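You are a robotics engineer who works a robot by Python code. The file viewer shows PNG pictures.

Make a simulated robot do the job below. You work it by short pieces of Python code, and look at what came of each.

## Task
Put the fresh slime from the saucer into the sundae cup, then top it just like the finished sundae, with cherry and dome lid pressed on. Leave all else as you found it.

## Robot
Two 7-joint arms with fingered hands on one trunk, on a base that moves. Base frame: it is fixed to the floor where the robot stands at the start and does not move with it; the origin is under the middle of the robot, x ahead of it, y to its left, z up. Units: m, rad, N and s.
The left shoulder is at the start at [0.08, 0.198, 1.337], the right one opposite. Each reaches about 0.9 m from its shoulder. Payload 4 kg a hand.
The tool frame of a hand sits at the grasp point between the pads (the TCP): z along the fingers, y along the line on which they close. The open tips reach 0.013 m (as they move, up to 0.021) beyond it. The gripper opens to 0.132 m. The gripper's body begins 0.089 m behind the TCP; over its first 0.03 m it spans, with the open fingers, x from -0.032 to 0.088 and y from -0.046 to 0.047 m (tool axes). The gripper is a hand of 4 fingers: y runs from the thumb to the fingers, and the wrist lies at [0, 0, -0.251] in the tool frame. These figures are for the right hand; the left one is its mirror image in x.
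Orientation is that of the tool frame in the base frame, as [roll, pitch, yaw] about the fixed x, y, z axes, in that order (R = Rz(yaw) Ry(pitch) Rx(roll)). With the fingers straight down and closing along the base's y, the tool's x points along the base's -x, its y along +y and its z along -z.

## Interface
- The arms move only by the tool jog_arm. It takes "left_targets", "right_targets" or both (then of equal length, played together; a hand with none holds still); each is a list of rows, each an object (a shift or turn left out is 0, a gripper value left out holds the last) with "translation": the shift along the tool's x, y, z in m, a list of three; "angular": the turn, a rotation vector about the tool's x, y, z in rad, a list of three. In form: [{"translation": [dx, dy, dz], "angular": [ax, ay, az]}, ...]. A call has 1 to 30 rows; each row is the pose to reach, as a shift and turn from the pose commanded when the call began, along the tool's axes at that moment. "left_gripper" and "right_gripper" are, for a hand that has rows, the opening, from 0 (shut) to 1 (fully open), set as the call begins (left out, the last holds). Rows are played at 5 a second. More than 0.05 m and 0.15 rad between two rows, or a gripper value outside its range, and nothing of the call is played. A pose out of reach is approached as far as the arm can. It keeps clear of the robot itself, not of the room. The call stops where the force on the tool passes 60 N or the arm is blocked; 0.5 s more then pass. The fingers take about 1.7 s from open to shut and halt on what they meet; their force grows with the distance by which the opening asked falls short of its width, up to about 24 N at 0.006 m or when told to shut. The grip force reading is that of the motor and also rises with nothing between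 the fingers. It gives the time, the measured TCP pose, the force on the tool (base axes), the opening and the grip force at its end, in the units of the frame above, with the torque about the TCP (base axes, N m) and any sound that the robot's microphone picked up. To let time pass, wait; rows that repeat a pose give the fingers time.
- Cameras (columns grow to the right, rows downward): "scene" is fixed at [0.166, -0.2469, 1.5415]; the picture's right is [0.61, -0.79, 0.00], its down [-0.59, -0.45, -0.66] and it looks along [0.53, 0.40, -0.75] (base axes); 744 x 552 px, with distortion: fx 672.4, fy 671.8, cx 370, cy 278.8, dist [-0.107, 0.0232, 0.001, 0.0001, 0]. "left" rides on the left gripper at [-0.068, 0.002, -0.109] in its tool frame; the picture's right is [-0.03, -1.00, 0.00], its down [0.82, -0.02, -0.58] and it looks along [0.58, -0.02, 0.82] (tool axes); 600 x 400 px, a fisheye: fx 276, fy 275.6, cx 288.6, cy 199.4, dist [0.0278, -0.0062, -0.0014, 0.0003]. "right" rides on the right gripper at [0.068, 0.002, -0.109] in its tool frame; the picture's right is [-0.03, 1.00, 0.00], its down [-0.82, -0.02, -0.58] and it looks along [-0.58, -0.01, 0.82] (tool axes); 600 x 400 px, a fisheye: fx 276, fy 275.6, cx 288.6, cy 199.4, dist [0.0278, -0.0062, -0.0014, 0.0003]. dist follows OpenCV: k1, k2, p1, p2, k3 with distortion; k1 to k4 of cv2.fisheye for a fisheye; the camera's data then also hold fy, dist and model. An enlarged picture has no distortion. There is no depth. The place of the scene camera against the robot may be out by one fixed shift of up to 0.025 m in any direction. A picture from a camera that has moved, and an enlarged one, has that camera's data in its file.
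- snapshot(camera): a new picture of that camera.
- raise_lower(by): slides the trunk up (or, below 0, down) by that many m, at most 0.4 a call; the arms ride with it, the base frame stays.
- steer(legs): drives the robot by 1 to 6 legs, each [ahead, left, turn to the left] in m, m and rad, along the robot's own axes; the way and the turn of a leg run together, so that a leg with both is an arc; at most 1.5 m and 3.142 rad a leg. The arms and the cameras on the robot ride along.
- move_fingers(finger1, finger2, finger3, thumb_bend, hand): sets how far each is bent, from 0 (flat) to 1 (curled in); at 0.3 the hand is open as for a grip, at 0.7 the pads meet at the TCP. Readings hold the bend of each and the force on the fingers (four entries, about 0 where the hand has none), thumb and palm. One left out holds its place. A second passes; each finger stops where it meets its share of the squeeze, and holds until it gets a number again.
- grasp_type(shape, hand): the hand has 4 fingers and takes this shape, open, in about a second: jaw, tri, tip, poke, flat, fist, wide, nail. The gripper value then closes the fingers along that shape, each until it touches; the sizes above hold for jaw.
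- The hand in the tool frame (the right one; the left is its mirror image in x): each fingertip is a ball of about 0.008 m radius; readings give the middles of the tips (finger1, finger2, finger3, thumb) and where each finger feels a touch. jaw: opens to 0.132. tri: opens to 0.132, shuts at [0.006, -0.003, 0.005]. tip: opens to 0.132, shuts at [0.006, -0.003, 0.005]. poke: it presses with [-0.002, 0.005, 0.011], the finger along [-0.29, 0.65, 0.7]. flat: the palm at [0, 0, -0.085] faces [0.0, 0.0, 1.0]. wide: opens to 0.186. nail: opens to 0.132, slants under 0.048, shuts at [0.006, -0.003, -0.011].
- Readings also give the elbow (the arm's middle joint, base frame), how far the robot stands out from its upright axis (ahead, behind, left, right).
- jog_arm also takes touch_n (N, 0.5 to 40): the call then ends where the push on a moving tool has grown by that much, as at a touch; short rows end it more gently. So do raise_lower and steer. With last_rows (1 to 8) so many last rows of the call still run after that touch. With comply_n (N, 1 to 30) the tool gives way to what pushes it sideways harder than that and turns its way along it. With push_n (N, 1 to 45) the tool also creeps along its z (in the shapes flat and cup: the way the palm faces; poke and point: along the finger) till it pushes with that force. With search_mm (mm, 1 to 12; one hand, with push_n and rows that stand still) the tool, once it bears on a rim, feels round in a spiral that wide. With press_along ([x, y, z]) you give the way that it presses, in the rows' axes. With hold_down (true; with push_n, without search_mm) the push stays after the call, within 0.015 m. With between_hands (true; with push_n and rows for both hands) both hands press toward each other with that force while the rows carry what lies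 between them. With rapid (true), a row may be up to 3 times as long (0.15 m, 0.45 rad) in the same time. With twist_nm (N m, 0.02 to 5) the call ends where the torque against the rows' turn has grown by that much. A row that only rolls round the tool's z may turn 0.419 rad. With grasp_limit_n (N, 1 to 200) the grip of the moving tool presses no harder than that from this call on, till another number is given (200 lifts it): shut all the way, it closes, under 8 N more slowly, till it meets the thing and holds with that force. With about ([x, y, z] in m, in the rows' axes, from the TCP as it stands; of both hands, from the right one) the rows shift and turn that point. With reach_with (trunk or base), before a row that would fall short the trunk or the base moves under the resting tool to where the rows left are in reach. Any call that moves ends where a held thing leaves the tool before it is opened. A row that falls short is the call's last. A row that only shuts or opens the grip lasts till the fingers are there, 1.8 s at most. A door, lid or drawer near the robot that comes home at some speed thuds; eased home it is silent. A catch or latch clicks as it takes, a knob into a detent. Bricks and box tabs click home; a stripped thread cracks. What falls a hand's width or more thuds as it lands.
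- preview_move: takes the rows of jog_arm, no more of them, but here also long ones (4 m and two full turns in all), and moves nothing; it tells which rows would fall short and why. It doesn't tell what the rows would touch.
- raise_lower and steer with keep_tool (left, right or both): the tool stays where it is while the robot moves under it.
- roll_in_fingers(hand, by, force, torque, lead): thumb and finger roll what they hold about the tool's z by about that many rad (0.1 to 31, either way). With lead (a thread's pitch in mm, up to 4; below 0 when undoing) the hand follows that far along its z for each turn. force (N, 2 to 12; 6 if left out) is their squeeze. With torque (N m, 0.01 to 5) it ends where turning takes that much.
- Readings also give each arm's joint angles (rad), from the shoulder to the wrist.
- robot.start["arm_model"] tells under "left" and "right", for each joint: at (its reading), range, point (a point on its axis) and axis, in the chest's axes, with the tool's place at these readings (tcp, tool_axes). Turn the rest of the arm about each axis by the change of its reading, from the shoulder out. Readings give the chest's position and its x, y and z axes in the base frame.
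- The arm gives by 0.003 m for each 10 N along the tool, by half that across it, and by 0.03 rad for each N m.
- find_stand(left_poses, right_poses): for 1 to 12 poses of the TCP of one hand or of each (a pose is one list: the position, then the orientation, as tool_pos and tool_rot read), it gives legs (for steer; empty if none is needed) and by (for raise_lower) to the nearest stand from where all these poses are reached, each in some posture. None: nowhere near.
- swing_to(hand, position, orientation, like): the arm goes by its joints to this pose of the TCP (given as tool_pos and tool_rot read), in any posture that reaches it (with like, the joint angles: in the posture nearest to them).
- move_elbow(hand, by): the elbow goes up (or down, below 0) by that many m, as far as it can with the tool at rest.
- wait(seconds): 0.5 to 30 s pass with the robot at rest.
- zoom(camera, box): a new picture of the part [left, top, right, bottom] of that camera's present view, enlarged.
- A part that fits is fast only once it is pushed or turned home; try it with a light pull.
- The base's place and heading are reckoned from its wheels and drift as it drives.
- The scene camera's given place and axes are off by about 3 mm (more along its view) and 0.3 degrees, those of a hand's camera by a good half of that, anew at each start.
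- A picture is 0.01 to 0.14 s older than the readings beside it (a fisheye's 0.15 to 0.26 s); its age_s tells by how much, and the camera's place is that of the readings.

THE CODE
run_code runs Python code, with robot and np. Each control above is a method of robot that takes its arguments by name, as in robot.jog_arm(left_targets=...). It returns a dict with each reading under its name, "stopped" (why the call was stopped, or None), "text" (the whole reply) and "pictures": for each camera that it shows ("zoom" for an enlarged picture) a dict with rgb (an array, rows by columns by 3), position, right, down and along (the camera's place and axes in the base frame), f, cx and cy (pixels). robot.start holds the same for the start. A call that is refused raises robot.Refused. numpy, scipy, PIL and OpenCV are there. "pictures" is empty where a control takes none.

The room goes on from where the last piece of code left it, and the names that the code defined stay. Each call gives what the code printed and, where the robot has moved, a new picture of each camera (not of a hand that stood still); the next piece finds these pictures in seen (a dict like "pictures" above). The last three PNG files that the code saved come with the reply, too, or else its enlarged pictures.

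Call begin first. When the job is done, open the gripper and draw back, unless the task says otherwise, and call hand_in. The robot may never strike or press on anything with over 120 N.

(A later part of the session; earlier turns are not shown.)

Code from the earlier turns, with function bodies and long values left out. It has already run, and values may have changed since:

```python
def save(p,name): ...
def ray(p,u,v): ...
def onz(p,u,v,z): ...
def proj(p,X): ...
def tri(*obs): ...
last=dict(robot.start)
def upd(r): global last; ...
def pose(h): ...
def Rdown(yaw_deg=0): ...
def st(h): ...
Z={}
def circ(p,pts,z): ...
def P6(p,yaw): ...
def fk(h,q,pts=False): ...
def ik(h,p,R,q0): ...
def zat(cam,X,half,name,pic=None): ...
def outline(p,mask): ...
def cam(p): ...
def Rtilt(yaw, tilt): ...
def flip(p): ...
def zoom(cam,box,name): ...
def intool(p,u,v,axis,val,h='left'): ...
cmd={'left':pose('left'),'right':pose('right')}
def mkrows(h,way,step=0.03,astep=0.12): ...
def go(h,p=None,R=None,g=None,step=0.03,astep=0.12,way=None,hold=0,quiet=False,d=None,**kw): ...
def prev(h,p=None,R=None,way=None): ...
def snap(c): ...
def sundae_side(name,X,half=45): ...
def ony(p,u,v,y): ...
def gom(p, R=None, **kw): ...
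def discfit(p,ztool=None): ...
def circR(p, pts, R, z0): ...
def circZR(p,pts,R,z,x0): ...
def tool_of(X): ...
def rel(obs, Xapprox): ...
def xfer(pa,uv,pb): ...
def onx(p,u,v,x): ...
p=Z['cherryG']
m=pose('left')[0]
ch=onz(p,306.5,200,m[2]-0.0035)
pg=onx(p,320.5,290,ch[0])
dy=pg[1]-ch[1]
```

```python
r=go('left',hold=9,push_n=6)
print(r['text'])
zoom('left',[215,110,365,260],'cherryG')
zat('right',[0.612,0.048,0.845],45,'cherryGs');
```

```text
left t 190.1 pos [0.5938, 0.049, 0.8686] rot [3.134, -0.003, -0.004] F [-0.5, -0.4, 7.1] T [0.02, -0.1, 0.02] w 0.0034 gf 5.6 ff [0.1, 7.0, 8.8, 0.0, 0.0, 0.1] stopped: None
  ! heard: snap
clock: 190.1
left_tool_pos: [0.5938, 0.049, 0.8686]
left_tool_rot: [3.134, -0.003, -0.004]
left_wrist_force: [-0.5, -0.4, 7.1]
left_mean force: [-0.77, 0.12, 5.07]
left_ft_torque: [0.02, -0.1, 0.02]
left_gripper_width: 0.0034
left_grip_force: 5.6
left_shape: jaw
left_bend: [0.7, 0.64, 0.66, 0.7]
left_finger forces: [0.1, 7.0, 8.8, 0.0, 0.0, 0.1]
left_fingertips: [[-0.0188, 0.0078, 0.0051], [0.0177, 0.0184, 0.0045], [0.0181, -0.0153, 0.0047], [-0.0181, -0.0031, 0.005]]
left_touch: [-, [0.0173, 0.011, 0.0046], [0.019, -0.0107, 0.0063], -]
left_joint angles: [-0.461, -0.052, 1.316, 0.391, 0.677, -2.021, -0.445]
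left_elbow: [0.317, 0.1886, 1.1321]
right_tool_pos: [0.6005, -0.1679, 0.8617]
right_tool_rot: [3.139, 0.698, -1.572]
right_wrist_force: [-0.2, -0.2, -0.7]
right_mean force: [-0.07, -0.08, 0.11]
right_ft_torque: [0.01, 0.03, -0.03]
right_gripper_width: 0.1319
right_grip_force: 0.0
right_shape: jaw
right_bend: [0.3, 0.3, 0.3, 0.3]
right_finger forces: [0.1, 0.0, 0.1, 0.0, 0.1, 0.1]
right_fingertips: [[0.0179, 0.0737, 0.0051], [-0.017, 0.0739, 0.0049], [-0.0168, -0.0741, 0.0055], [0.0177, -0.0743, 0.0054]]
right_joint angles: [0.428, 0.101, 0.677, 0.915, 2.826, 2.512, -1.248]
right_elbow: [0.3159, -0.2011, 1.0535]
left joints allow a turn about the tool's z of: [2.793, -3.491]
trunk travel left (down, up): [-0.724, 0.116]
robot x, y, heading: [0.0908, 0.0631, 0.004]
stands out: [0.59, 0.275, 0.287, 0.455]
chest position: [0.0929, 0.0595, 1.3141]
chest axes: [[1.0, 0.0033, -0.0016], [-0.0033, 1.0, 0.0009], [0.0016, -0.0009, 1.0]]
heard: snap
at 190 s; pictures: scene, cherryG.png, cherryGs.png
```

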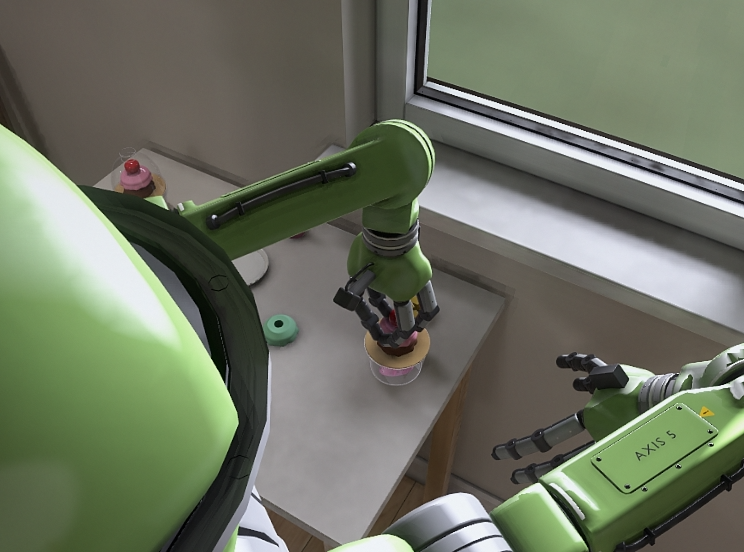

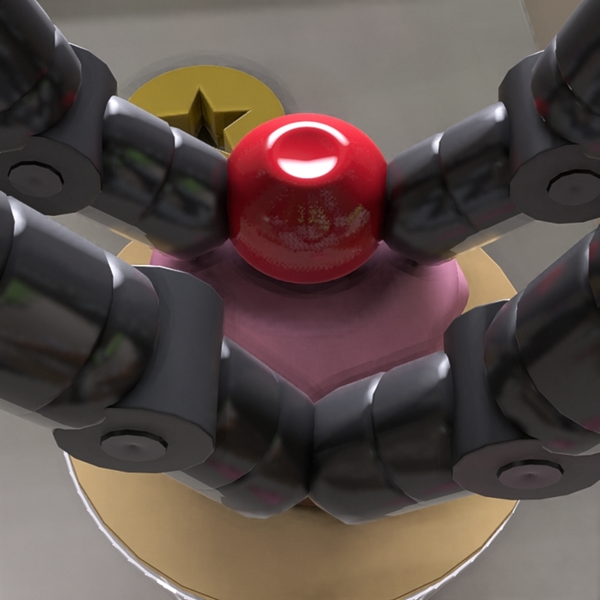

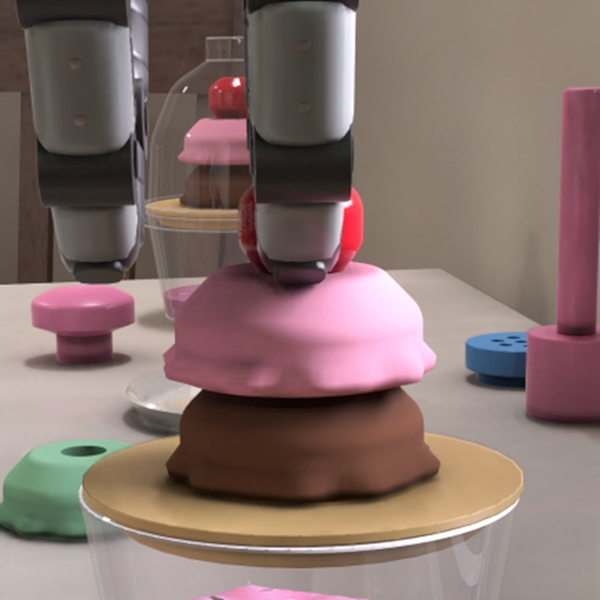

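```python
go('left',d=[0,0,0.001],hold=1)
go('left',g=0.3,hold=4)
go('left',d=[0,0,0.06],step=0.015,hold=1)
zat('right',[0.612,0.048,0.83],58,'cherryDone')
zat('left',[0.612,0.048,0.84],70,'cherryDoneL')
zoom('scene',[345,290,455,395],'cherryDoneC');
```

```text
left t 190.5 pos [0.5935, 0.0488, 0.8687] rot [3.134, -0.001, -0.004] F [0.0, 0.8, 5.5] T [0.01, -0.1, -0.01] w 0.0034 gf 6.0 ff [0.0, 6.7, 7.9, 0.0, 0.0, 0.0] stopped: None
left t 192.7 pos [0.5939, 0.0487, 0.8691] rot [3.136, -0.002, -0.003] F [1.0, -0.1, -0.3] T [0.02, 0.0, 0.03] w 0.0393 gf 0.0 ff [0.0, 0.0, 0.0, 0.1, 0.0, 0.1] stopped: None
left t 193.9 pos [0.5959, 0.0491, 0.926] rot [3.135, -0.003, -0.006] F [0.4, -1.6, 0.0] T [0.01, 0.01, -0.04] w 0.0393 gf 0.2 ff [0.0, 0.1, 0.1, 0.0, 0.1, 0.0] stopped: None
at 194 s; pictures: scene, left, cherryDone.png, cherryDoneL.png, cherryDoneC.png
```

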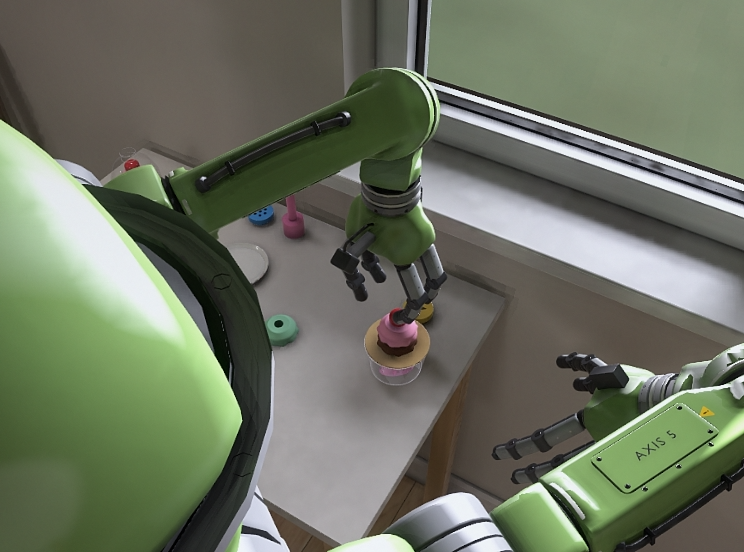

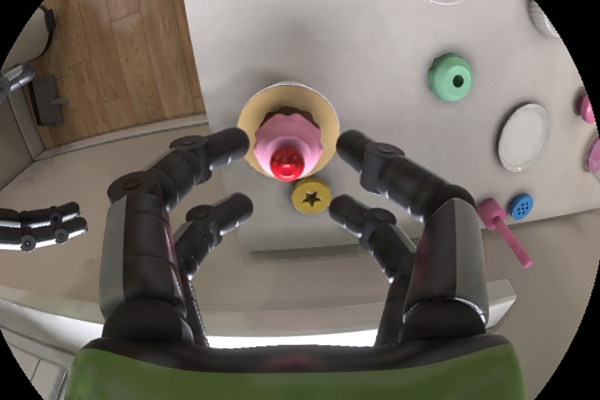

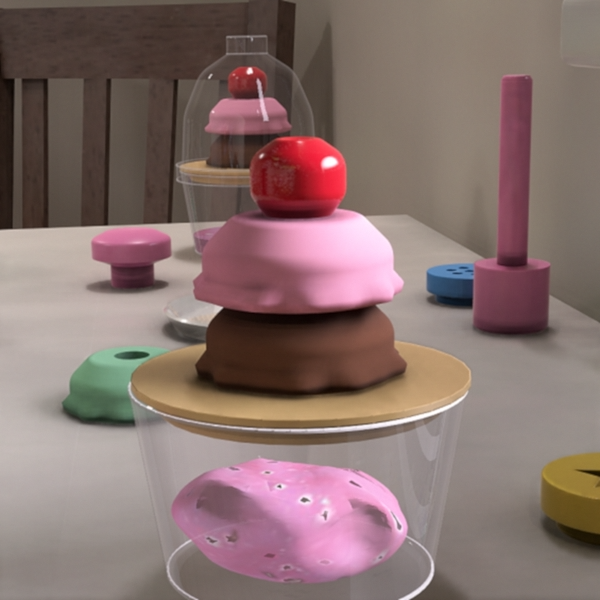

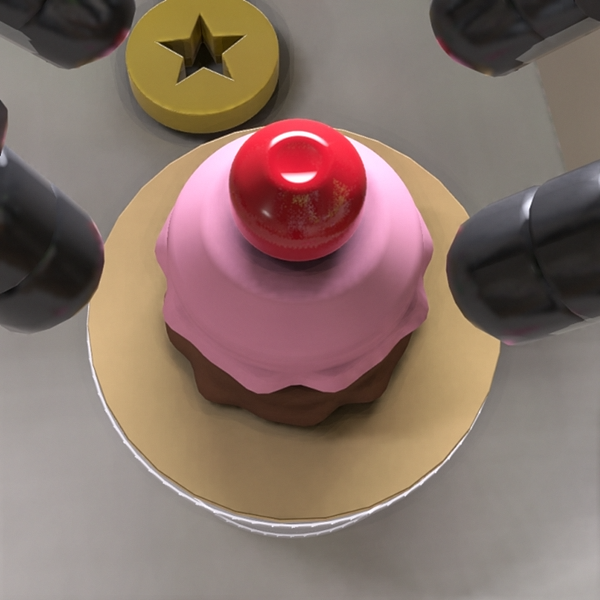

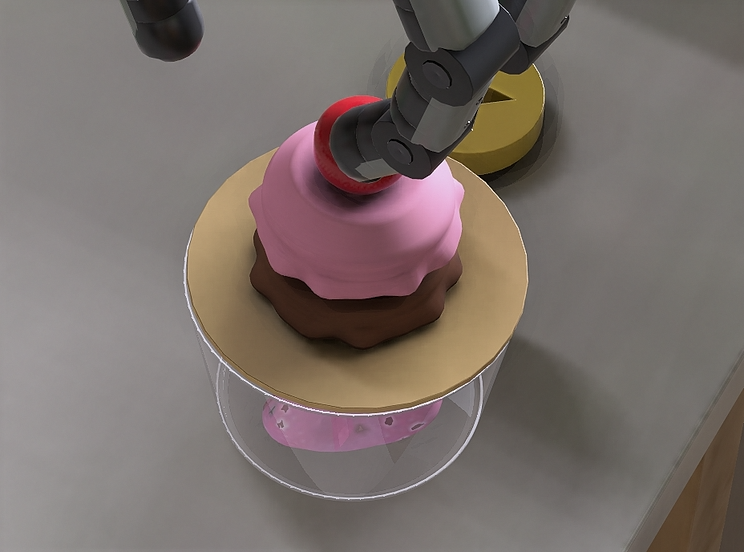

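```python
prev('left',way=[([0.50,0.17,0.91],Rdown(-180)),([0.437,0.186,0.89],None),([0.437,0.186,0.80],None)])
go('left',way=[([0.50,0.17,0.91],Rdown(-180)),([0.437,0.186,0.89],None)],g=0.75,step=0.025,hold=2)
print(last['left_joint angles'])
pl=snap('left')
zat('left',[0.437,0.186,0.80],95,'domeC',pl)
zat('right',[0.437,0.186,0.82],50,'domeCs');
```

```text
every row is in reach
left fingertips at the last pose, as now bent (base frame): [[0.418, 0.158, 0.792], [0.454, 0.158, 0.792], [0.454, 0.213, 0.792], [0.418, 0.213, 0.792]]
left t 196.5 pos [0.4396, 0.1854, 0.8873] rot [-3.139, 0.001, 0.005] F [0.0, 0.4, 0.7] T [0.03, 0.01, 0.03] w 0.0974 gf 0.0 ff [0.0, 0.0, 0.0, 0.0, 0.1, 0.0] stopped: None
[-0.269, -1.098, 1.655, 1.211, 0.78, -2.208, -0.518]
at 196 s; pictures: scene, left, domeC.png, domeCs.png
```

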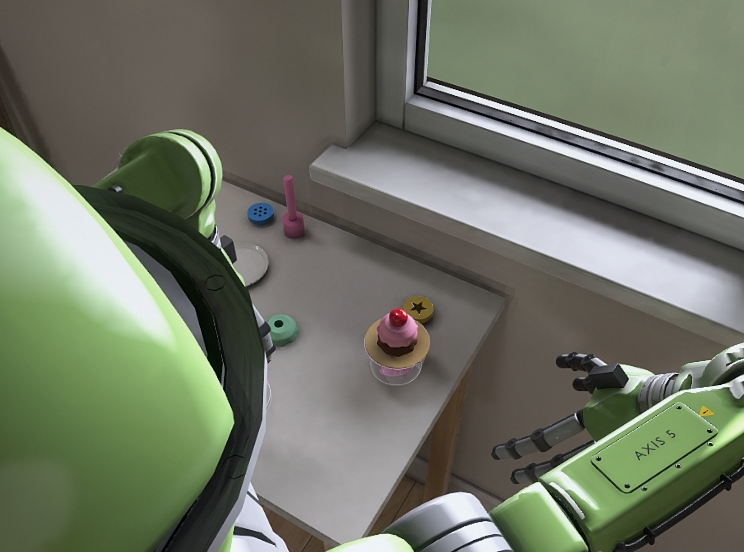

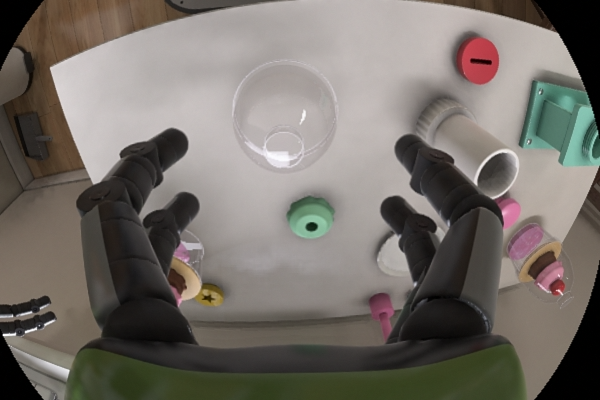

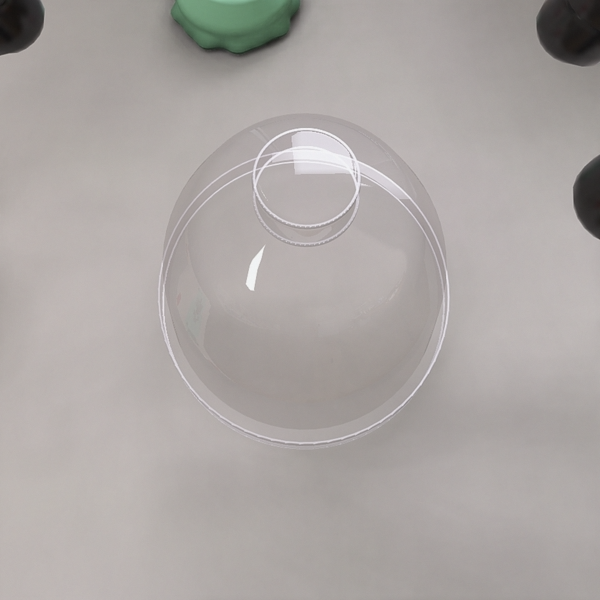

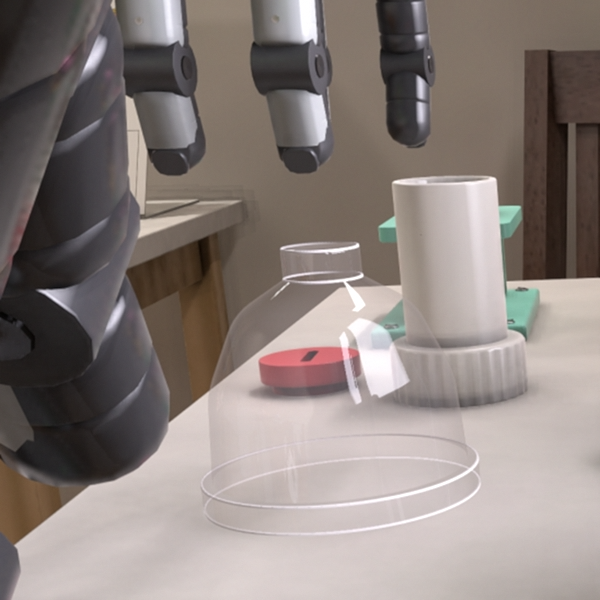

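```python
p=Z['domeC']
kp=[(253,178),(360,178),(306,129),(306,226)]
for z in (0.844,0.847,0.85): print(circ(p,kp,z))
print(circ(p,[(159,298),(449,298),(304,149),(304,443),(200,402),(408,402)],0.768))
q=Z['domeCs']; print(ony(q,320,246,0.184),ony(q,341,472,0.184),ony(q,342,495,0.184))
c=circ(p,[(159,298),(449,298),(304,149),(304,443),(200,402),(408,402)],0.768)[0]
DC=c[:2].copy()
off=pose('left')[0]-cmd['left'][0]; print(off)
gom([DC[0]-0.0005,DC[1],0.85],step=0.01)
go('left',d=[0,0,-0.06],step=0.005,touch_n=2.5)
zoom('left',[165,70,415,320],'domeD')
zat('right',[0.437,0.186,0.81],50,'domeDs');
```

```text
(array([0.4415, 0.1841, 0.0121]), np.float64(0.00010882689675037818))
(array([0.4401, 0.1841, 0.0118]), np.float64(0.00010669303720416655))
(array([0.4387, 0.1841, 0.0116]), np.float64(0.00010455917763744528))
(array([0.4413, 0.1841, 0.0454]), np.float64(0.00043682811401647703))
[0.4389 0.184  0.8419] [0.4376 0.184  0.7635] [0.4371 0.184  0.7552]
[ 0.0026 -0.0006 -0.0027]
left t 197.8 pos [0.4365, 0.1839, 0.849] rot [-3.139, 0.003, 0.005] F [-0.3, 0.2, -0.5] T [0.0, -0.01, -0.01] w 0.0974 gf 0.0 ff [0.1, 0.1, 0.0, 0.1, 0.1, 0.0] stopped: None
left t 200.6 pos [0.4375, 0.1835, 0.79] rot [-3.139, 0.003, 0.005] F [-0.9, -0.1, -0.3] T [0.02, 0.03, -0.02] w 0.0974 gf 0.2 ff [0.0, 0.0, 0.0, 0.0, 0.0, 0.0] stopped: None
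at 201 s; pictures: scene, left, domeD.png, domeDs.png
```

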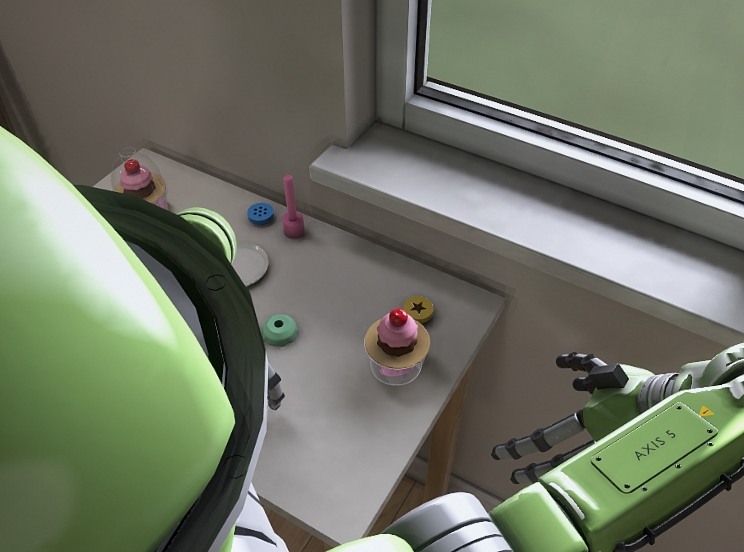

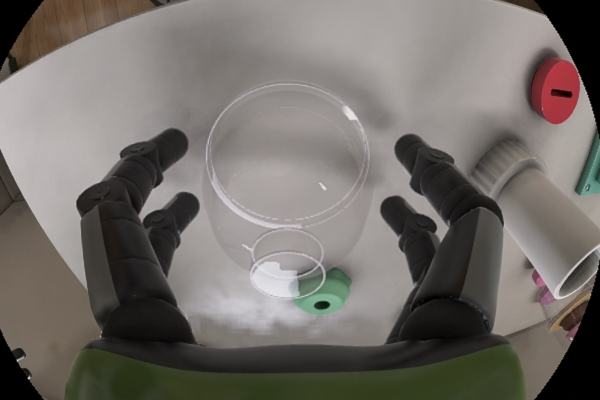

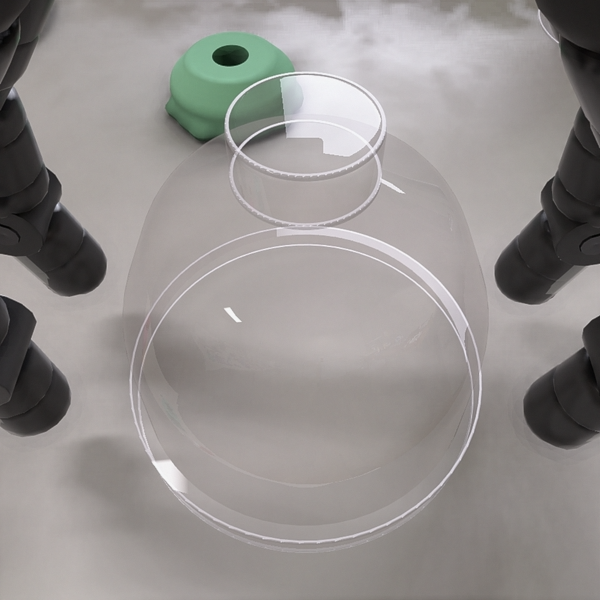

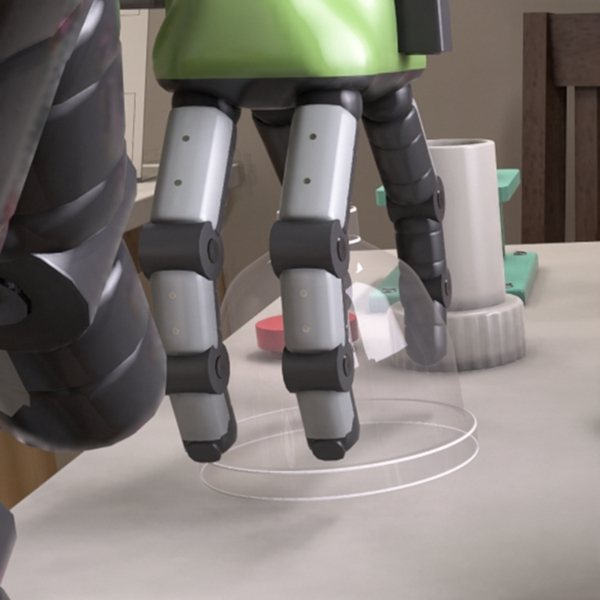

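```python
p=Z['domeD']
ring=[(130,385),(481,385),(305,228),(305,541),(185,500),(425,500),(185,272),(425,272)]
c=circ(p,ring,0.769); print(c, tool_of([c[0][0],c[0][1],0.769]))
t=tool_of([c[0][0],c[0][1],0.769]); R=cmd['left'][1]
go('left',d=R[:,0]*(t[0]-0.0005)+R[:,1]*(t[1]-0.0003)+np.array([0,0,-0.001]),hold=1)
go('left',g=0.0,grasp_limit_n=6,hold=6)
print(last['left_fingertips'])
zoom('left',[165,70,415,320],'domeD')
upd(robot.wait(seconds=1.0))
go('left',d=[0,0,0.015],step=0.004,hold=3)
zoom('left',[165,70,415,320],'domeE')
zat('right',[0.437,0.186,0.81],50,'domeDs');
```

```text
(array([0.4378, 0.1816, 0.0439]), np.float64(0.0003769637897673775)) [0.0003 0.002  0.021 ]
left t 201.1 pos [0.4363, 0.1822, 0.7883] rot [-3.139, 0.003, 0.005] F [0.2, 0.5, 0.2] T [-0.01, -0.03, 0.03] w 0.0974 gf 0.0 ff [0.1, 0.0, 0.0, 0.0, 0.1, 0.0] stopped: None
left t 203.7 pos [0.4365, 0.1822, 0.7886] rot [-3.137, 0.001, 0.005] F [-0.1, -0.3, 1.0] T [-0.01, 0.0, 0.01] w 0.0766 gf 6.4 ff [4.6, 4.6, 5.5, 0.1, 3.4, 0.0] stopped: None
[[-0.0186, 0.0442, 0.0055], [0.0179, 0.0466, 0.0049], [0.0185, -0.0472, 0.0046], [-0.018, -0.0464, 0.006]]
left t 206.2 pos [0.4361, 0.1827, 0.8039] rot [-3.137, 0.003, 0.005] F [0.0, -0.2, -0.3] T [0.0, 0.01, 0.03] w 0.0766 gf 5.8 ff [4.5, 4.6, 5.5, 0.0, 3.6, 0.0] stopped: None
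at 206 s; pictures: scene, left, domeD.png, domeE.png, domeDs.png
```

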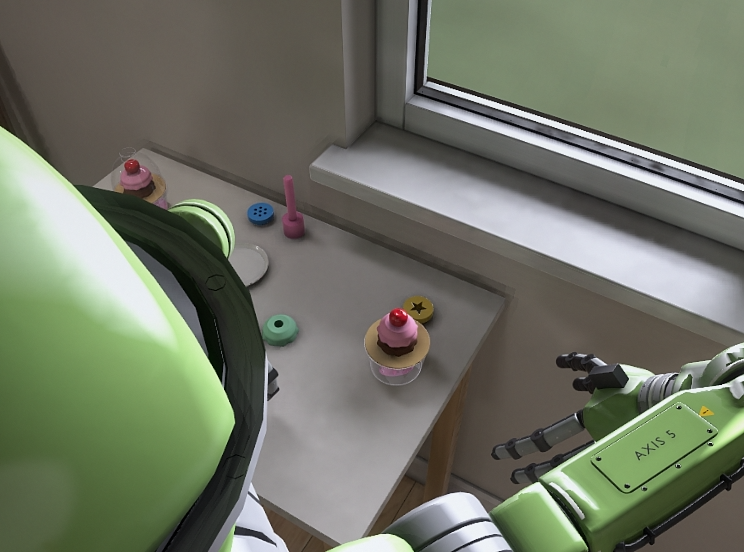

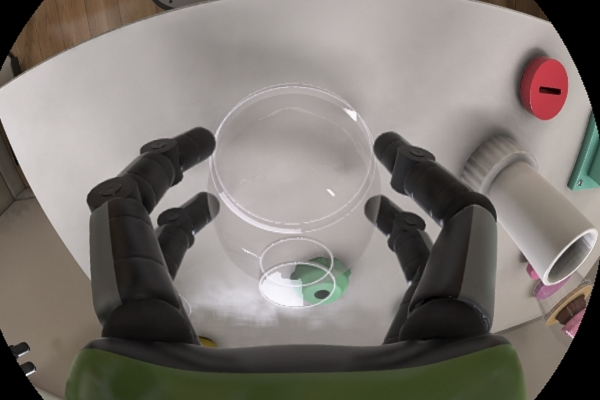

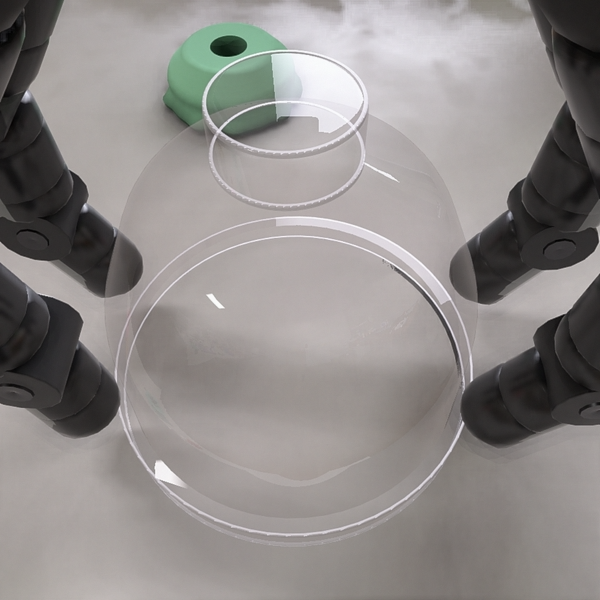

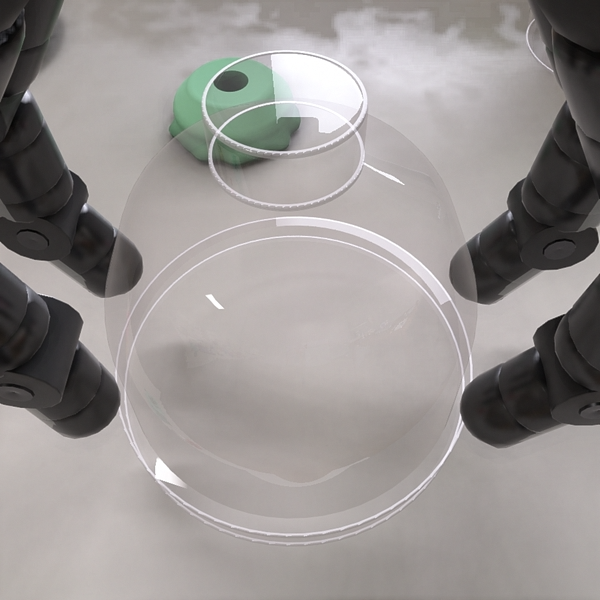

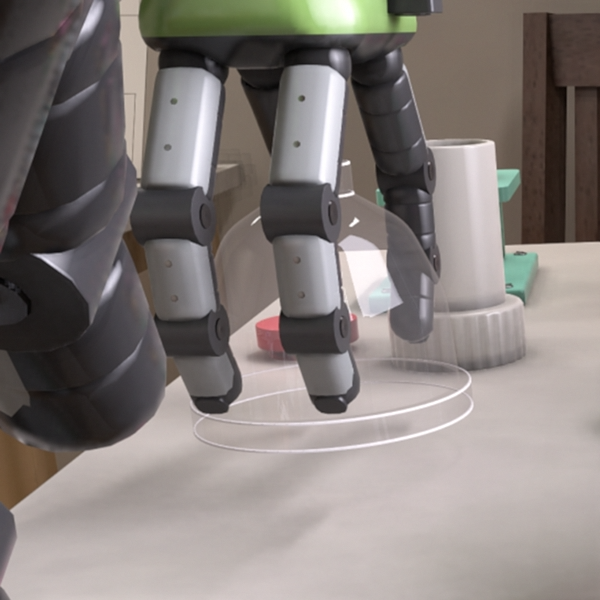

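```python
go('left',way=[([0.44,0.183,0.86],None),([0.485,0.16,0.925],None),([0.611,0.048,0.927],None)],step=0.02)
go('left',[0.611,0.048,0.885],step=0.004,touch_n=2.5)
zoom('left',[165,70,415,320],'domeF')
zat('right',[0.612,0.048,0.845],60,'domeFs')
zoom('scene',[340,280,455,395],'domeFc');
```

```text
left t 210.2 pos [0.6112, 0.0478, 0.9242] rot [-3.137, 0.003, 0.005] F [0.5, 0.2, -0.1] T [-0.03, -0.03, 0.0] w 0.0759 gf 6.0 ff [4.7, 4.6, 5.5, 0.0, 3.4, 0.0] stopped: None
left t 212.9 pos [0.6103, 0.0482, 0.8801] rot [-3.137, 0.003, 0.005] F [0.0, -0.3, -0.2] T [0.01, -0.01, 0.01] w 0.0759 gf 6.1 ff [4.7, 4.7, 5.6, 0.0, 3.6, 0.0] stopped: None
at 213 s; pictures: scene, left, domeF.png, domeFs.png, domeFc.png
```

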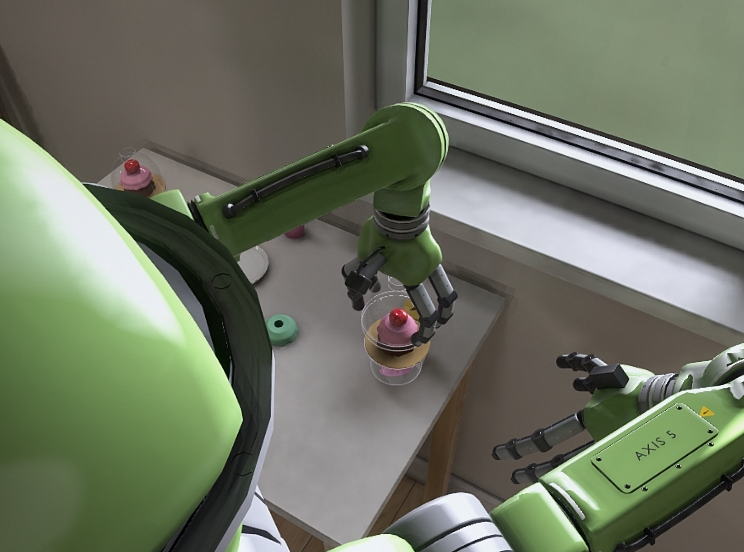

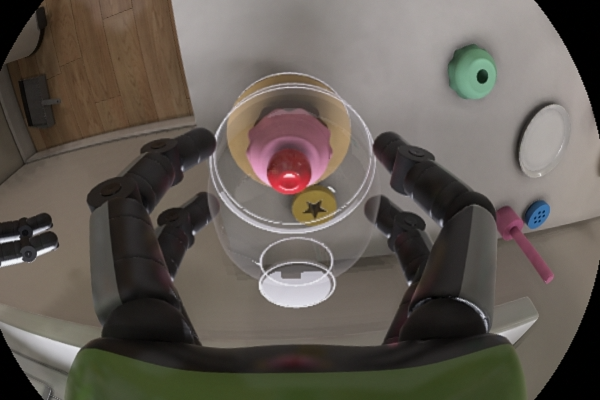

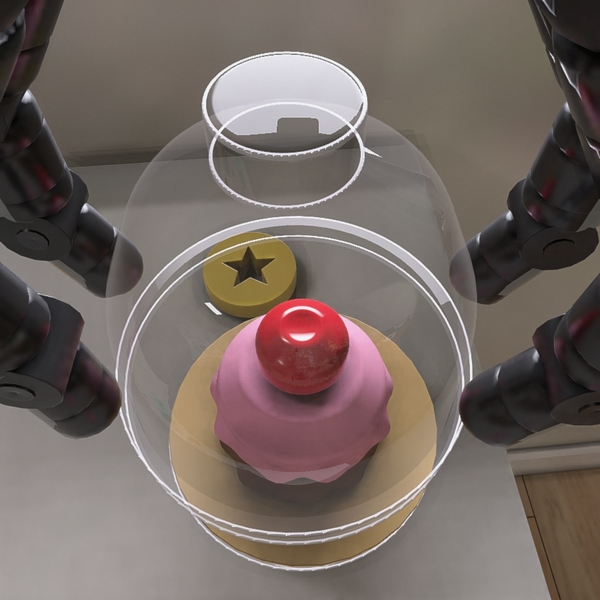

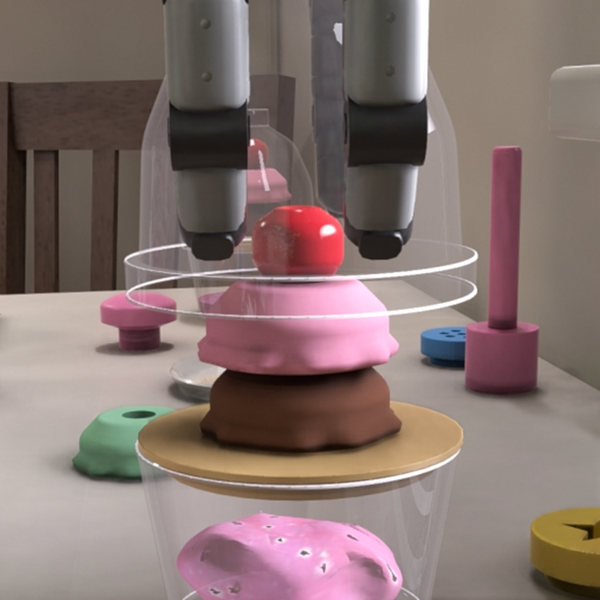

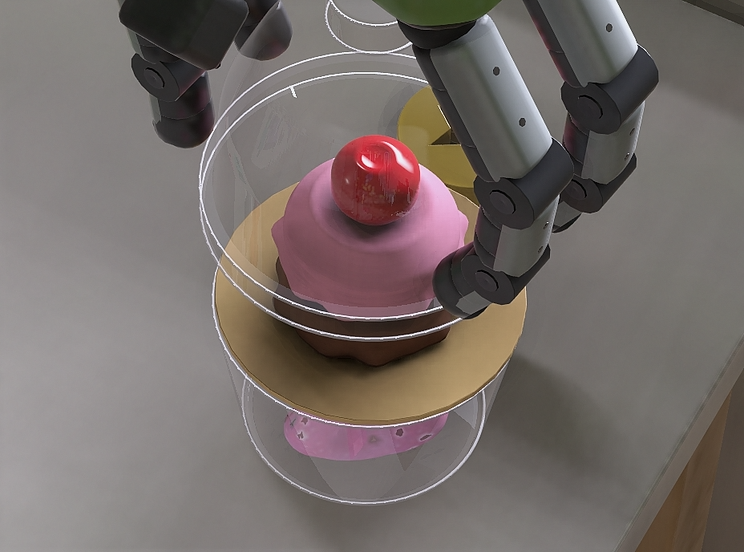

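```python
go('left',d=[-0.0003,-0.0012,-0.031],step=0.003,touch_n=2.5)
zoom('left',[165,60,415,310],'domeF')
zat('right',[0.612,0.048,0.82],50,'domeFs')
zoom('scene',[345,295,450,390],'domeFc');
```

```text
left t 215.4 pos [0.611, 0.0469, 0.8496] rot [-3.137, 0.003, 0.005] F [0.5, 0.5, -0.5] T [0.0, 0.06, -0.03] w 0.0759 gf 5.8 ff [4.6, 4.8, 5.6, 0.0, 3.7, 0.0] stopped: None
at 215 s; pictures: scene, left, domeF.png, domeFs.png, domeFc.png
```

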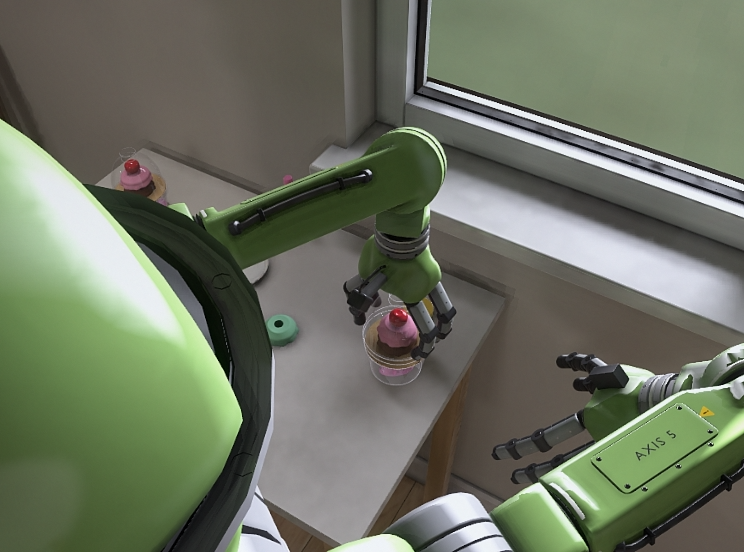

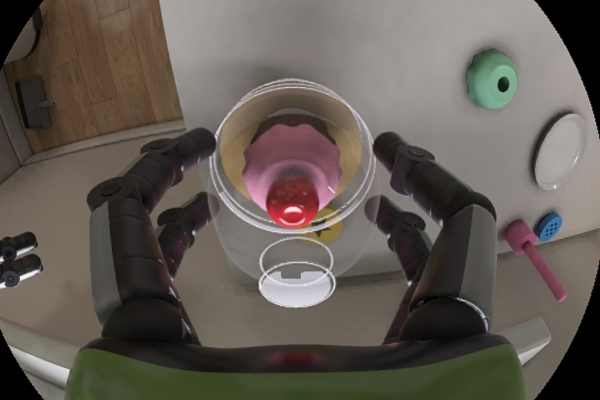

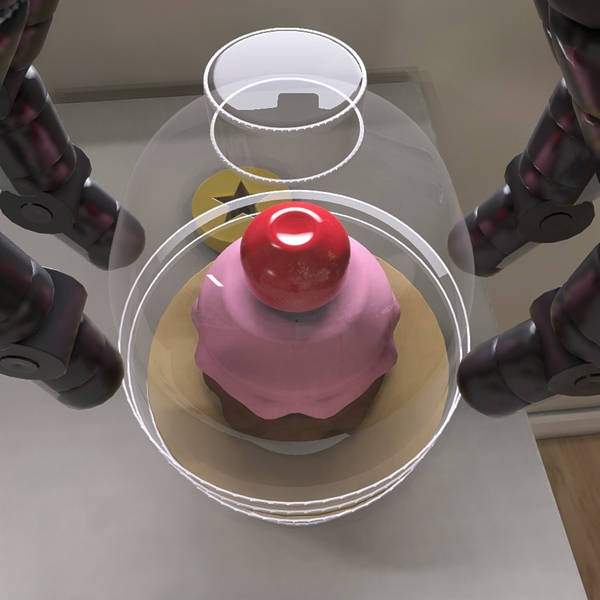

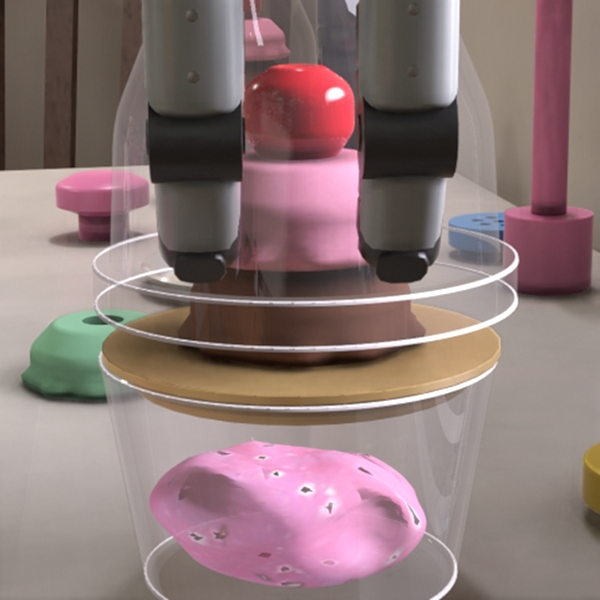

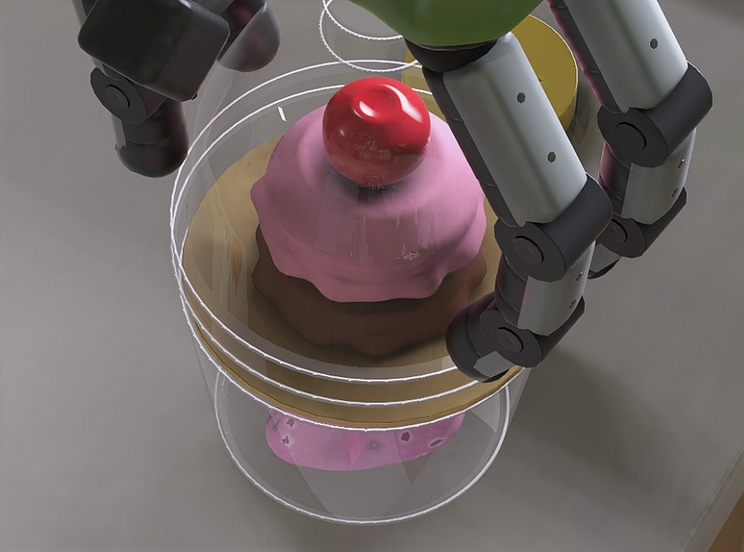

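```python
p=Z['domeF']
ring=[(120,358),(469,358),(294,191),(294,503)]
c1=circR(p,ring,0.0445,0.83); print('ring',c1)
c2=circR(p,[(204,80),(366,80),(285,28),(285,130)],0.012,0.908); print('knob',c2)
print('disc',circR(p,[(147,370),(448,370),(210,272),(385,270),(165,445),(430,445)],0.0425,0.815))
go('left',d=[-0.0013,-0.0005,-0.003],step=0.001,hold=1)
zat('right',[0.612,0.048,0.82],50,'domeFs')
zoom('left',[165,60,415,310],'domeF');
```

```text
ring (array([0.6145, 0.0494, 0.8305]), np.float64(5.1780175711439724e-05))
knob (array([0.6143, 0.0497, 0.906 ]), np.float64(4.293511785026169e-05))
disc (array([0.6125, 0.0487, 0.809 ]), np.float64(0.0006176907542957133))
left t 216.6 pos [0.6103, 0.0458, 0.8466] rot [-3.137, 0.003, 0.005] F [-0.3, 0.8, 0.1] T [-0.02, 0.02, 0.0] w 0.0759 gf 6.4 ff [4.7, 4.6, 5.8, 0.1, 3.7, 0.0] stopped: None
at 217 s; pictures: scene, left, domeFs.png, domeF.png
```

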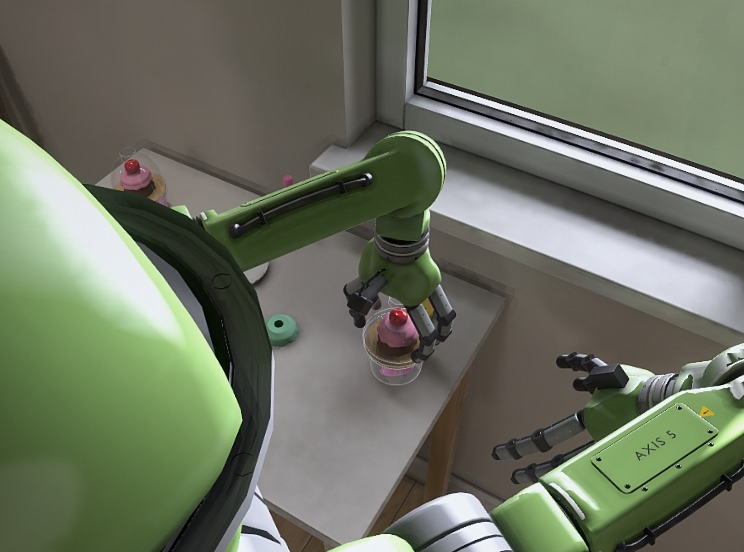

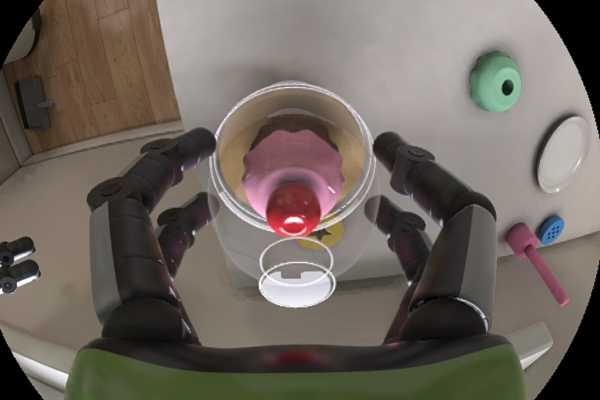

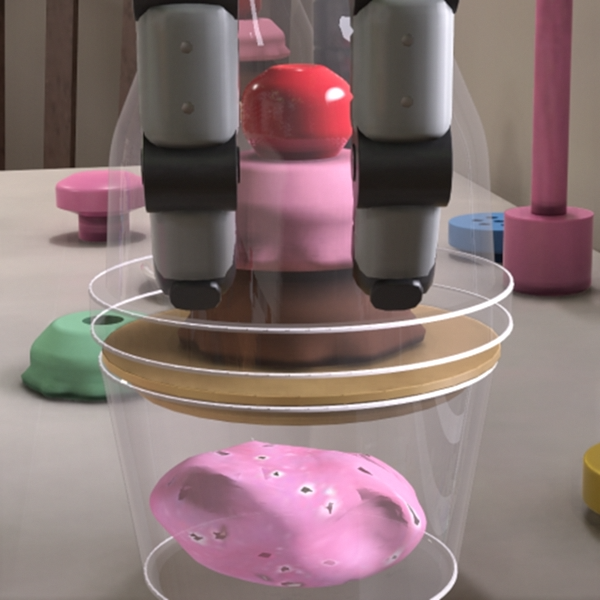

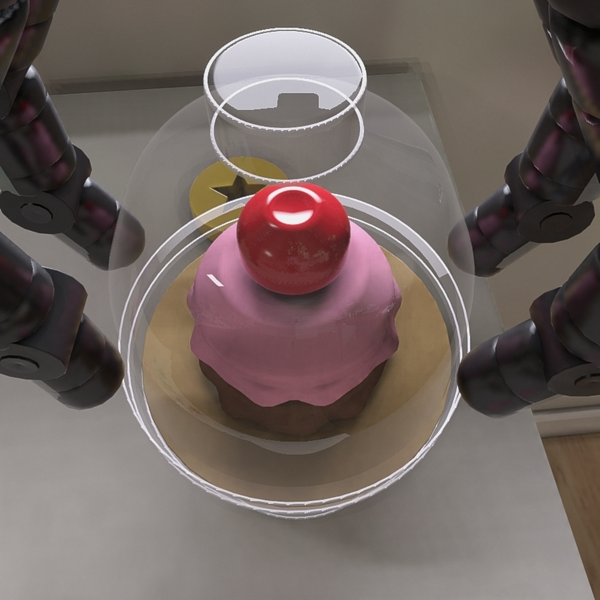

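```python
go('left',d=[-0.0004,0,-0.016],step=0.0008,touch_n=2.5)
zat('right',[0.612,0.048,0.82],50,'domeFs')
zoom('left',[165,60,415,310],'domeF');
```

```text
left t 221.4 pos [0.6092, 0.0479, 0.8342] rot [-3.137, 0.003, 0.005] F [1.0, 0.2, 0.8] T [0.03, 0.02, 0.03] w 0.0757 gf 6.0 ff [4.7, 4.6, 5.6, 0.0, 3.8, 0.1] stopped: stopped in row 21 (left hand): the force on the tool changed by as much as was asked; the commanded pose now lies on the row's line, as far along as the tool got
at 221 s; pictures: scene, left, domeFs.png, domeF.png
```

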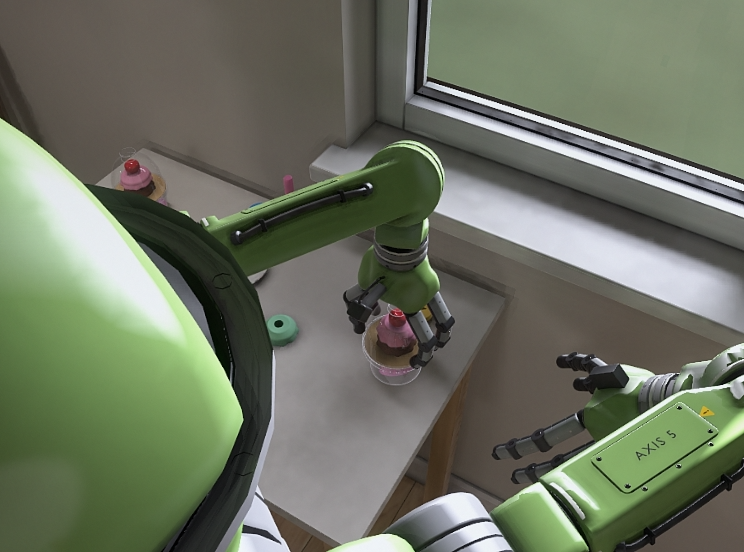

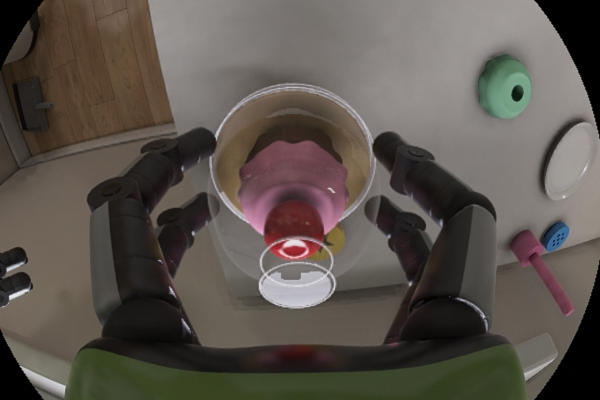

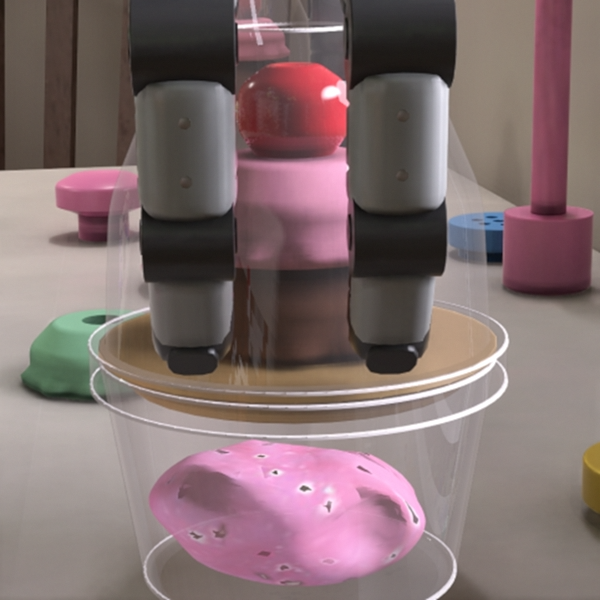

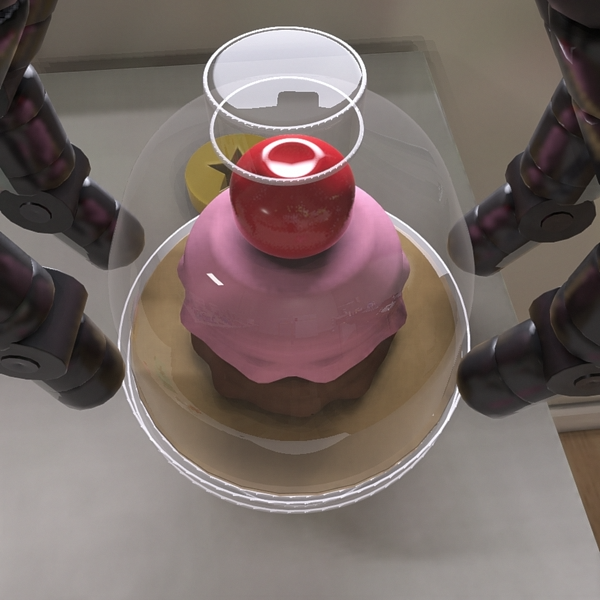

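```python
r=go('left',hold=10,push_n=10)
print(r.get('left_mean force'))
zat('right',[0.612,0.048,0.82],50,'domeFs')
zoom('left',[165,60,415,310],'domeF');
```

```text
left t 224.1 pos [0.6097, 0.0455, 0.8342] rot [-3.139, -0.002, 0.003] F [-1.7, 0.2, 10.3] T [0.07, 0.02, -0.02] w 0.0756 gf 6.0 ff [5.4, 5.1, 6.2, 0.0, 5.0, 0.0] stopped: None
[-1.65, 0.66, 9.06]
at 224 s; pictures: scene, domeFs.png, domeF.png
```

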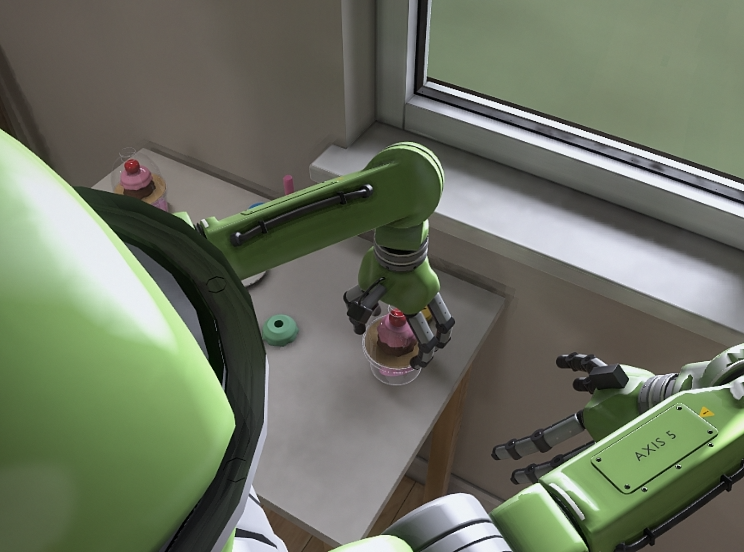

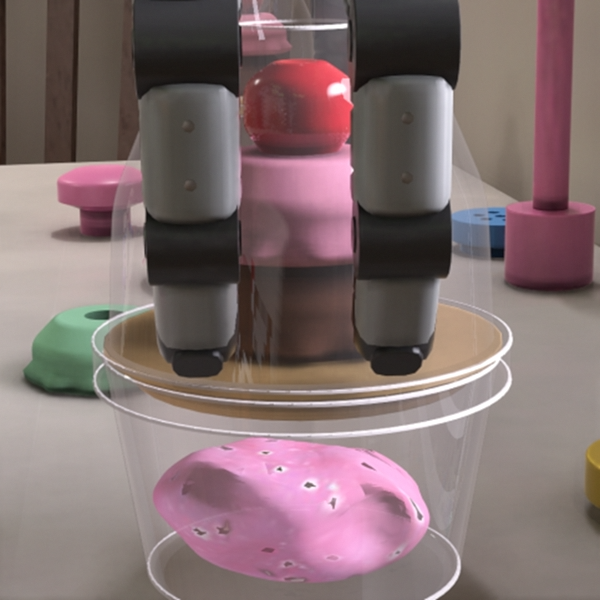

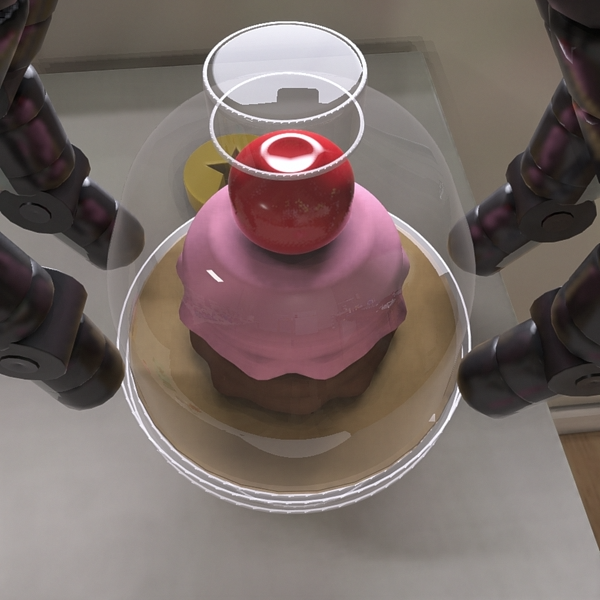

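```python
r=go('left',hold=10,push_n=16,grasp_limit_n=9)
print(r.get('left_mean force'))
zat('right',[0.612,0.048,0.82],50,'domeFs')
zoom('left',[165,60,415,310],'domeF');
```

```text
left t 226.8 pos [0.6088, 0.0467, 0.8323] rot [-3.14, -0.004, 0.004] F [-3.5, -0.6, 16.3] T [0.07, 0.02, 0.05] w 0.0741 gf 8.6 ff [8.6, 8.2, 9.0, 0.0, 8.4, 0.1] stopped: None
  ! heard: snap
[-3.08, 0.33, 15.33]
at 227 s; pictures: scene, domeFs.png, domeF.png
```

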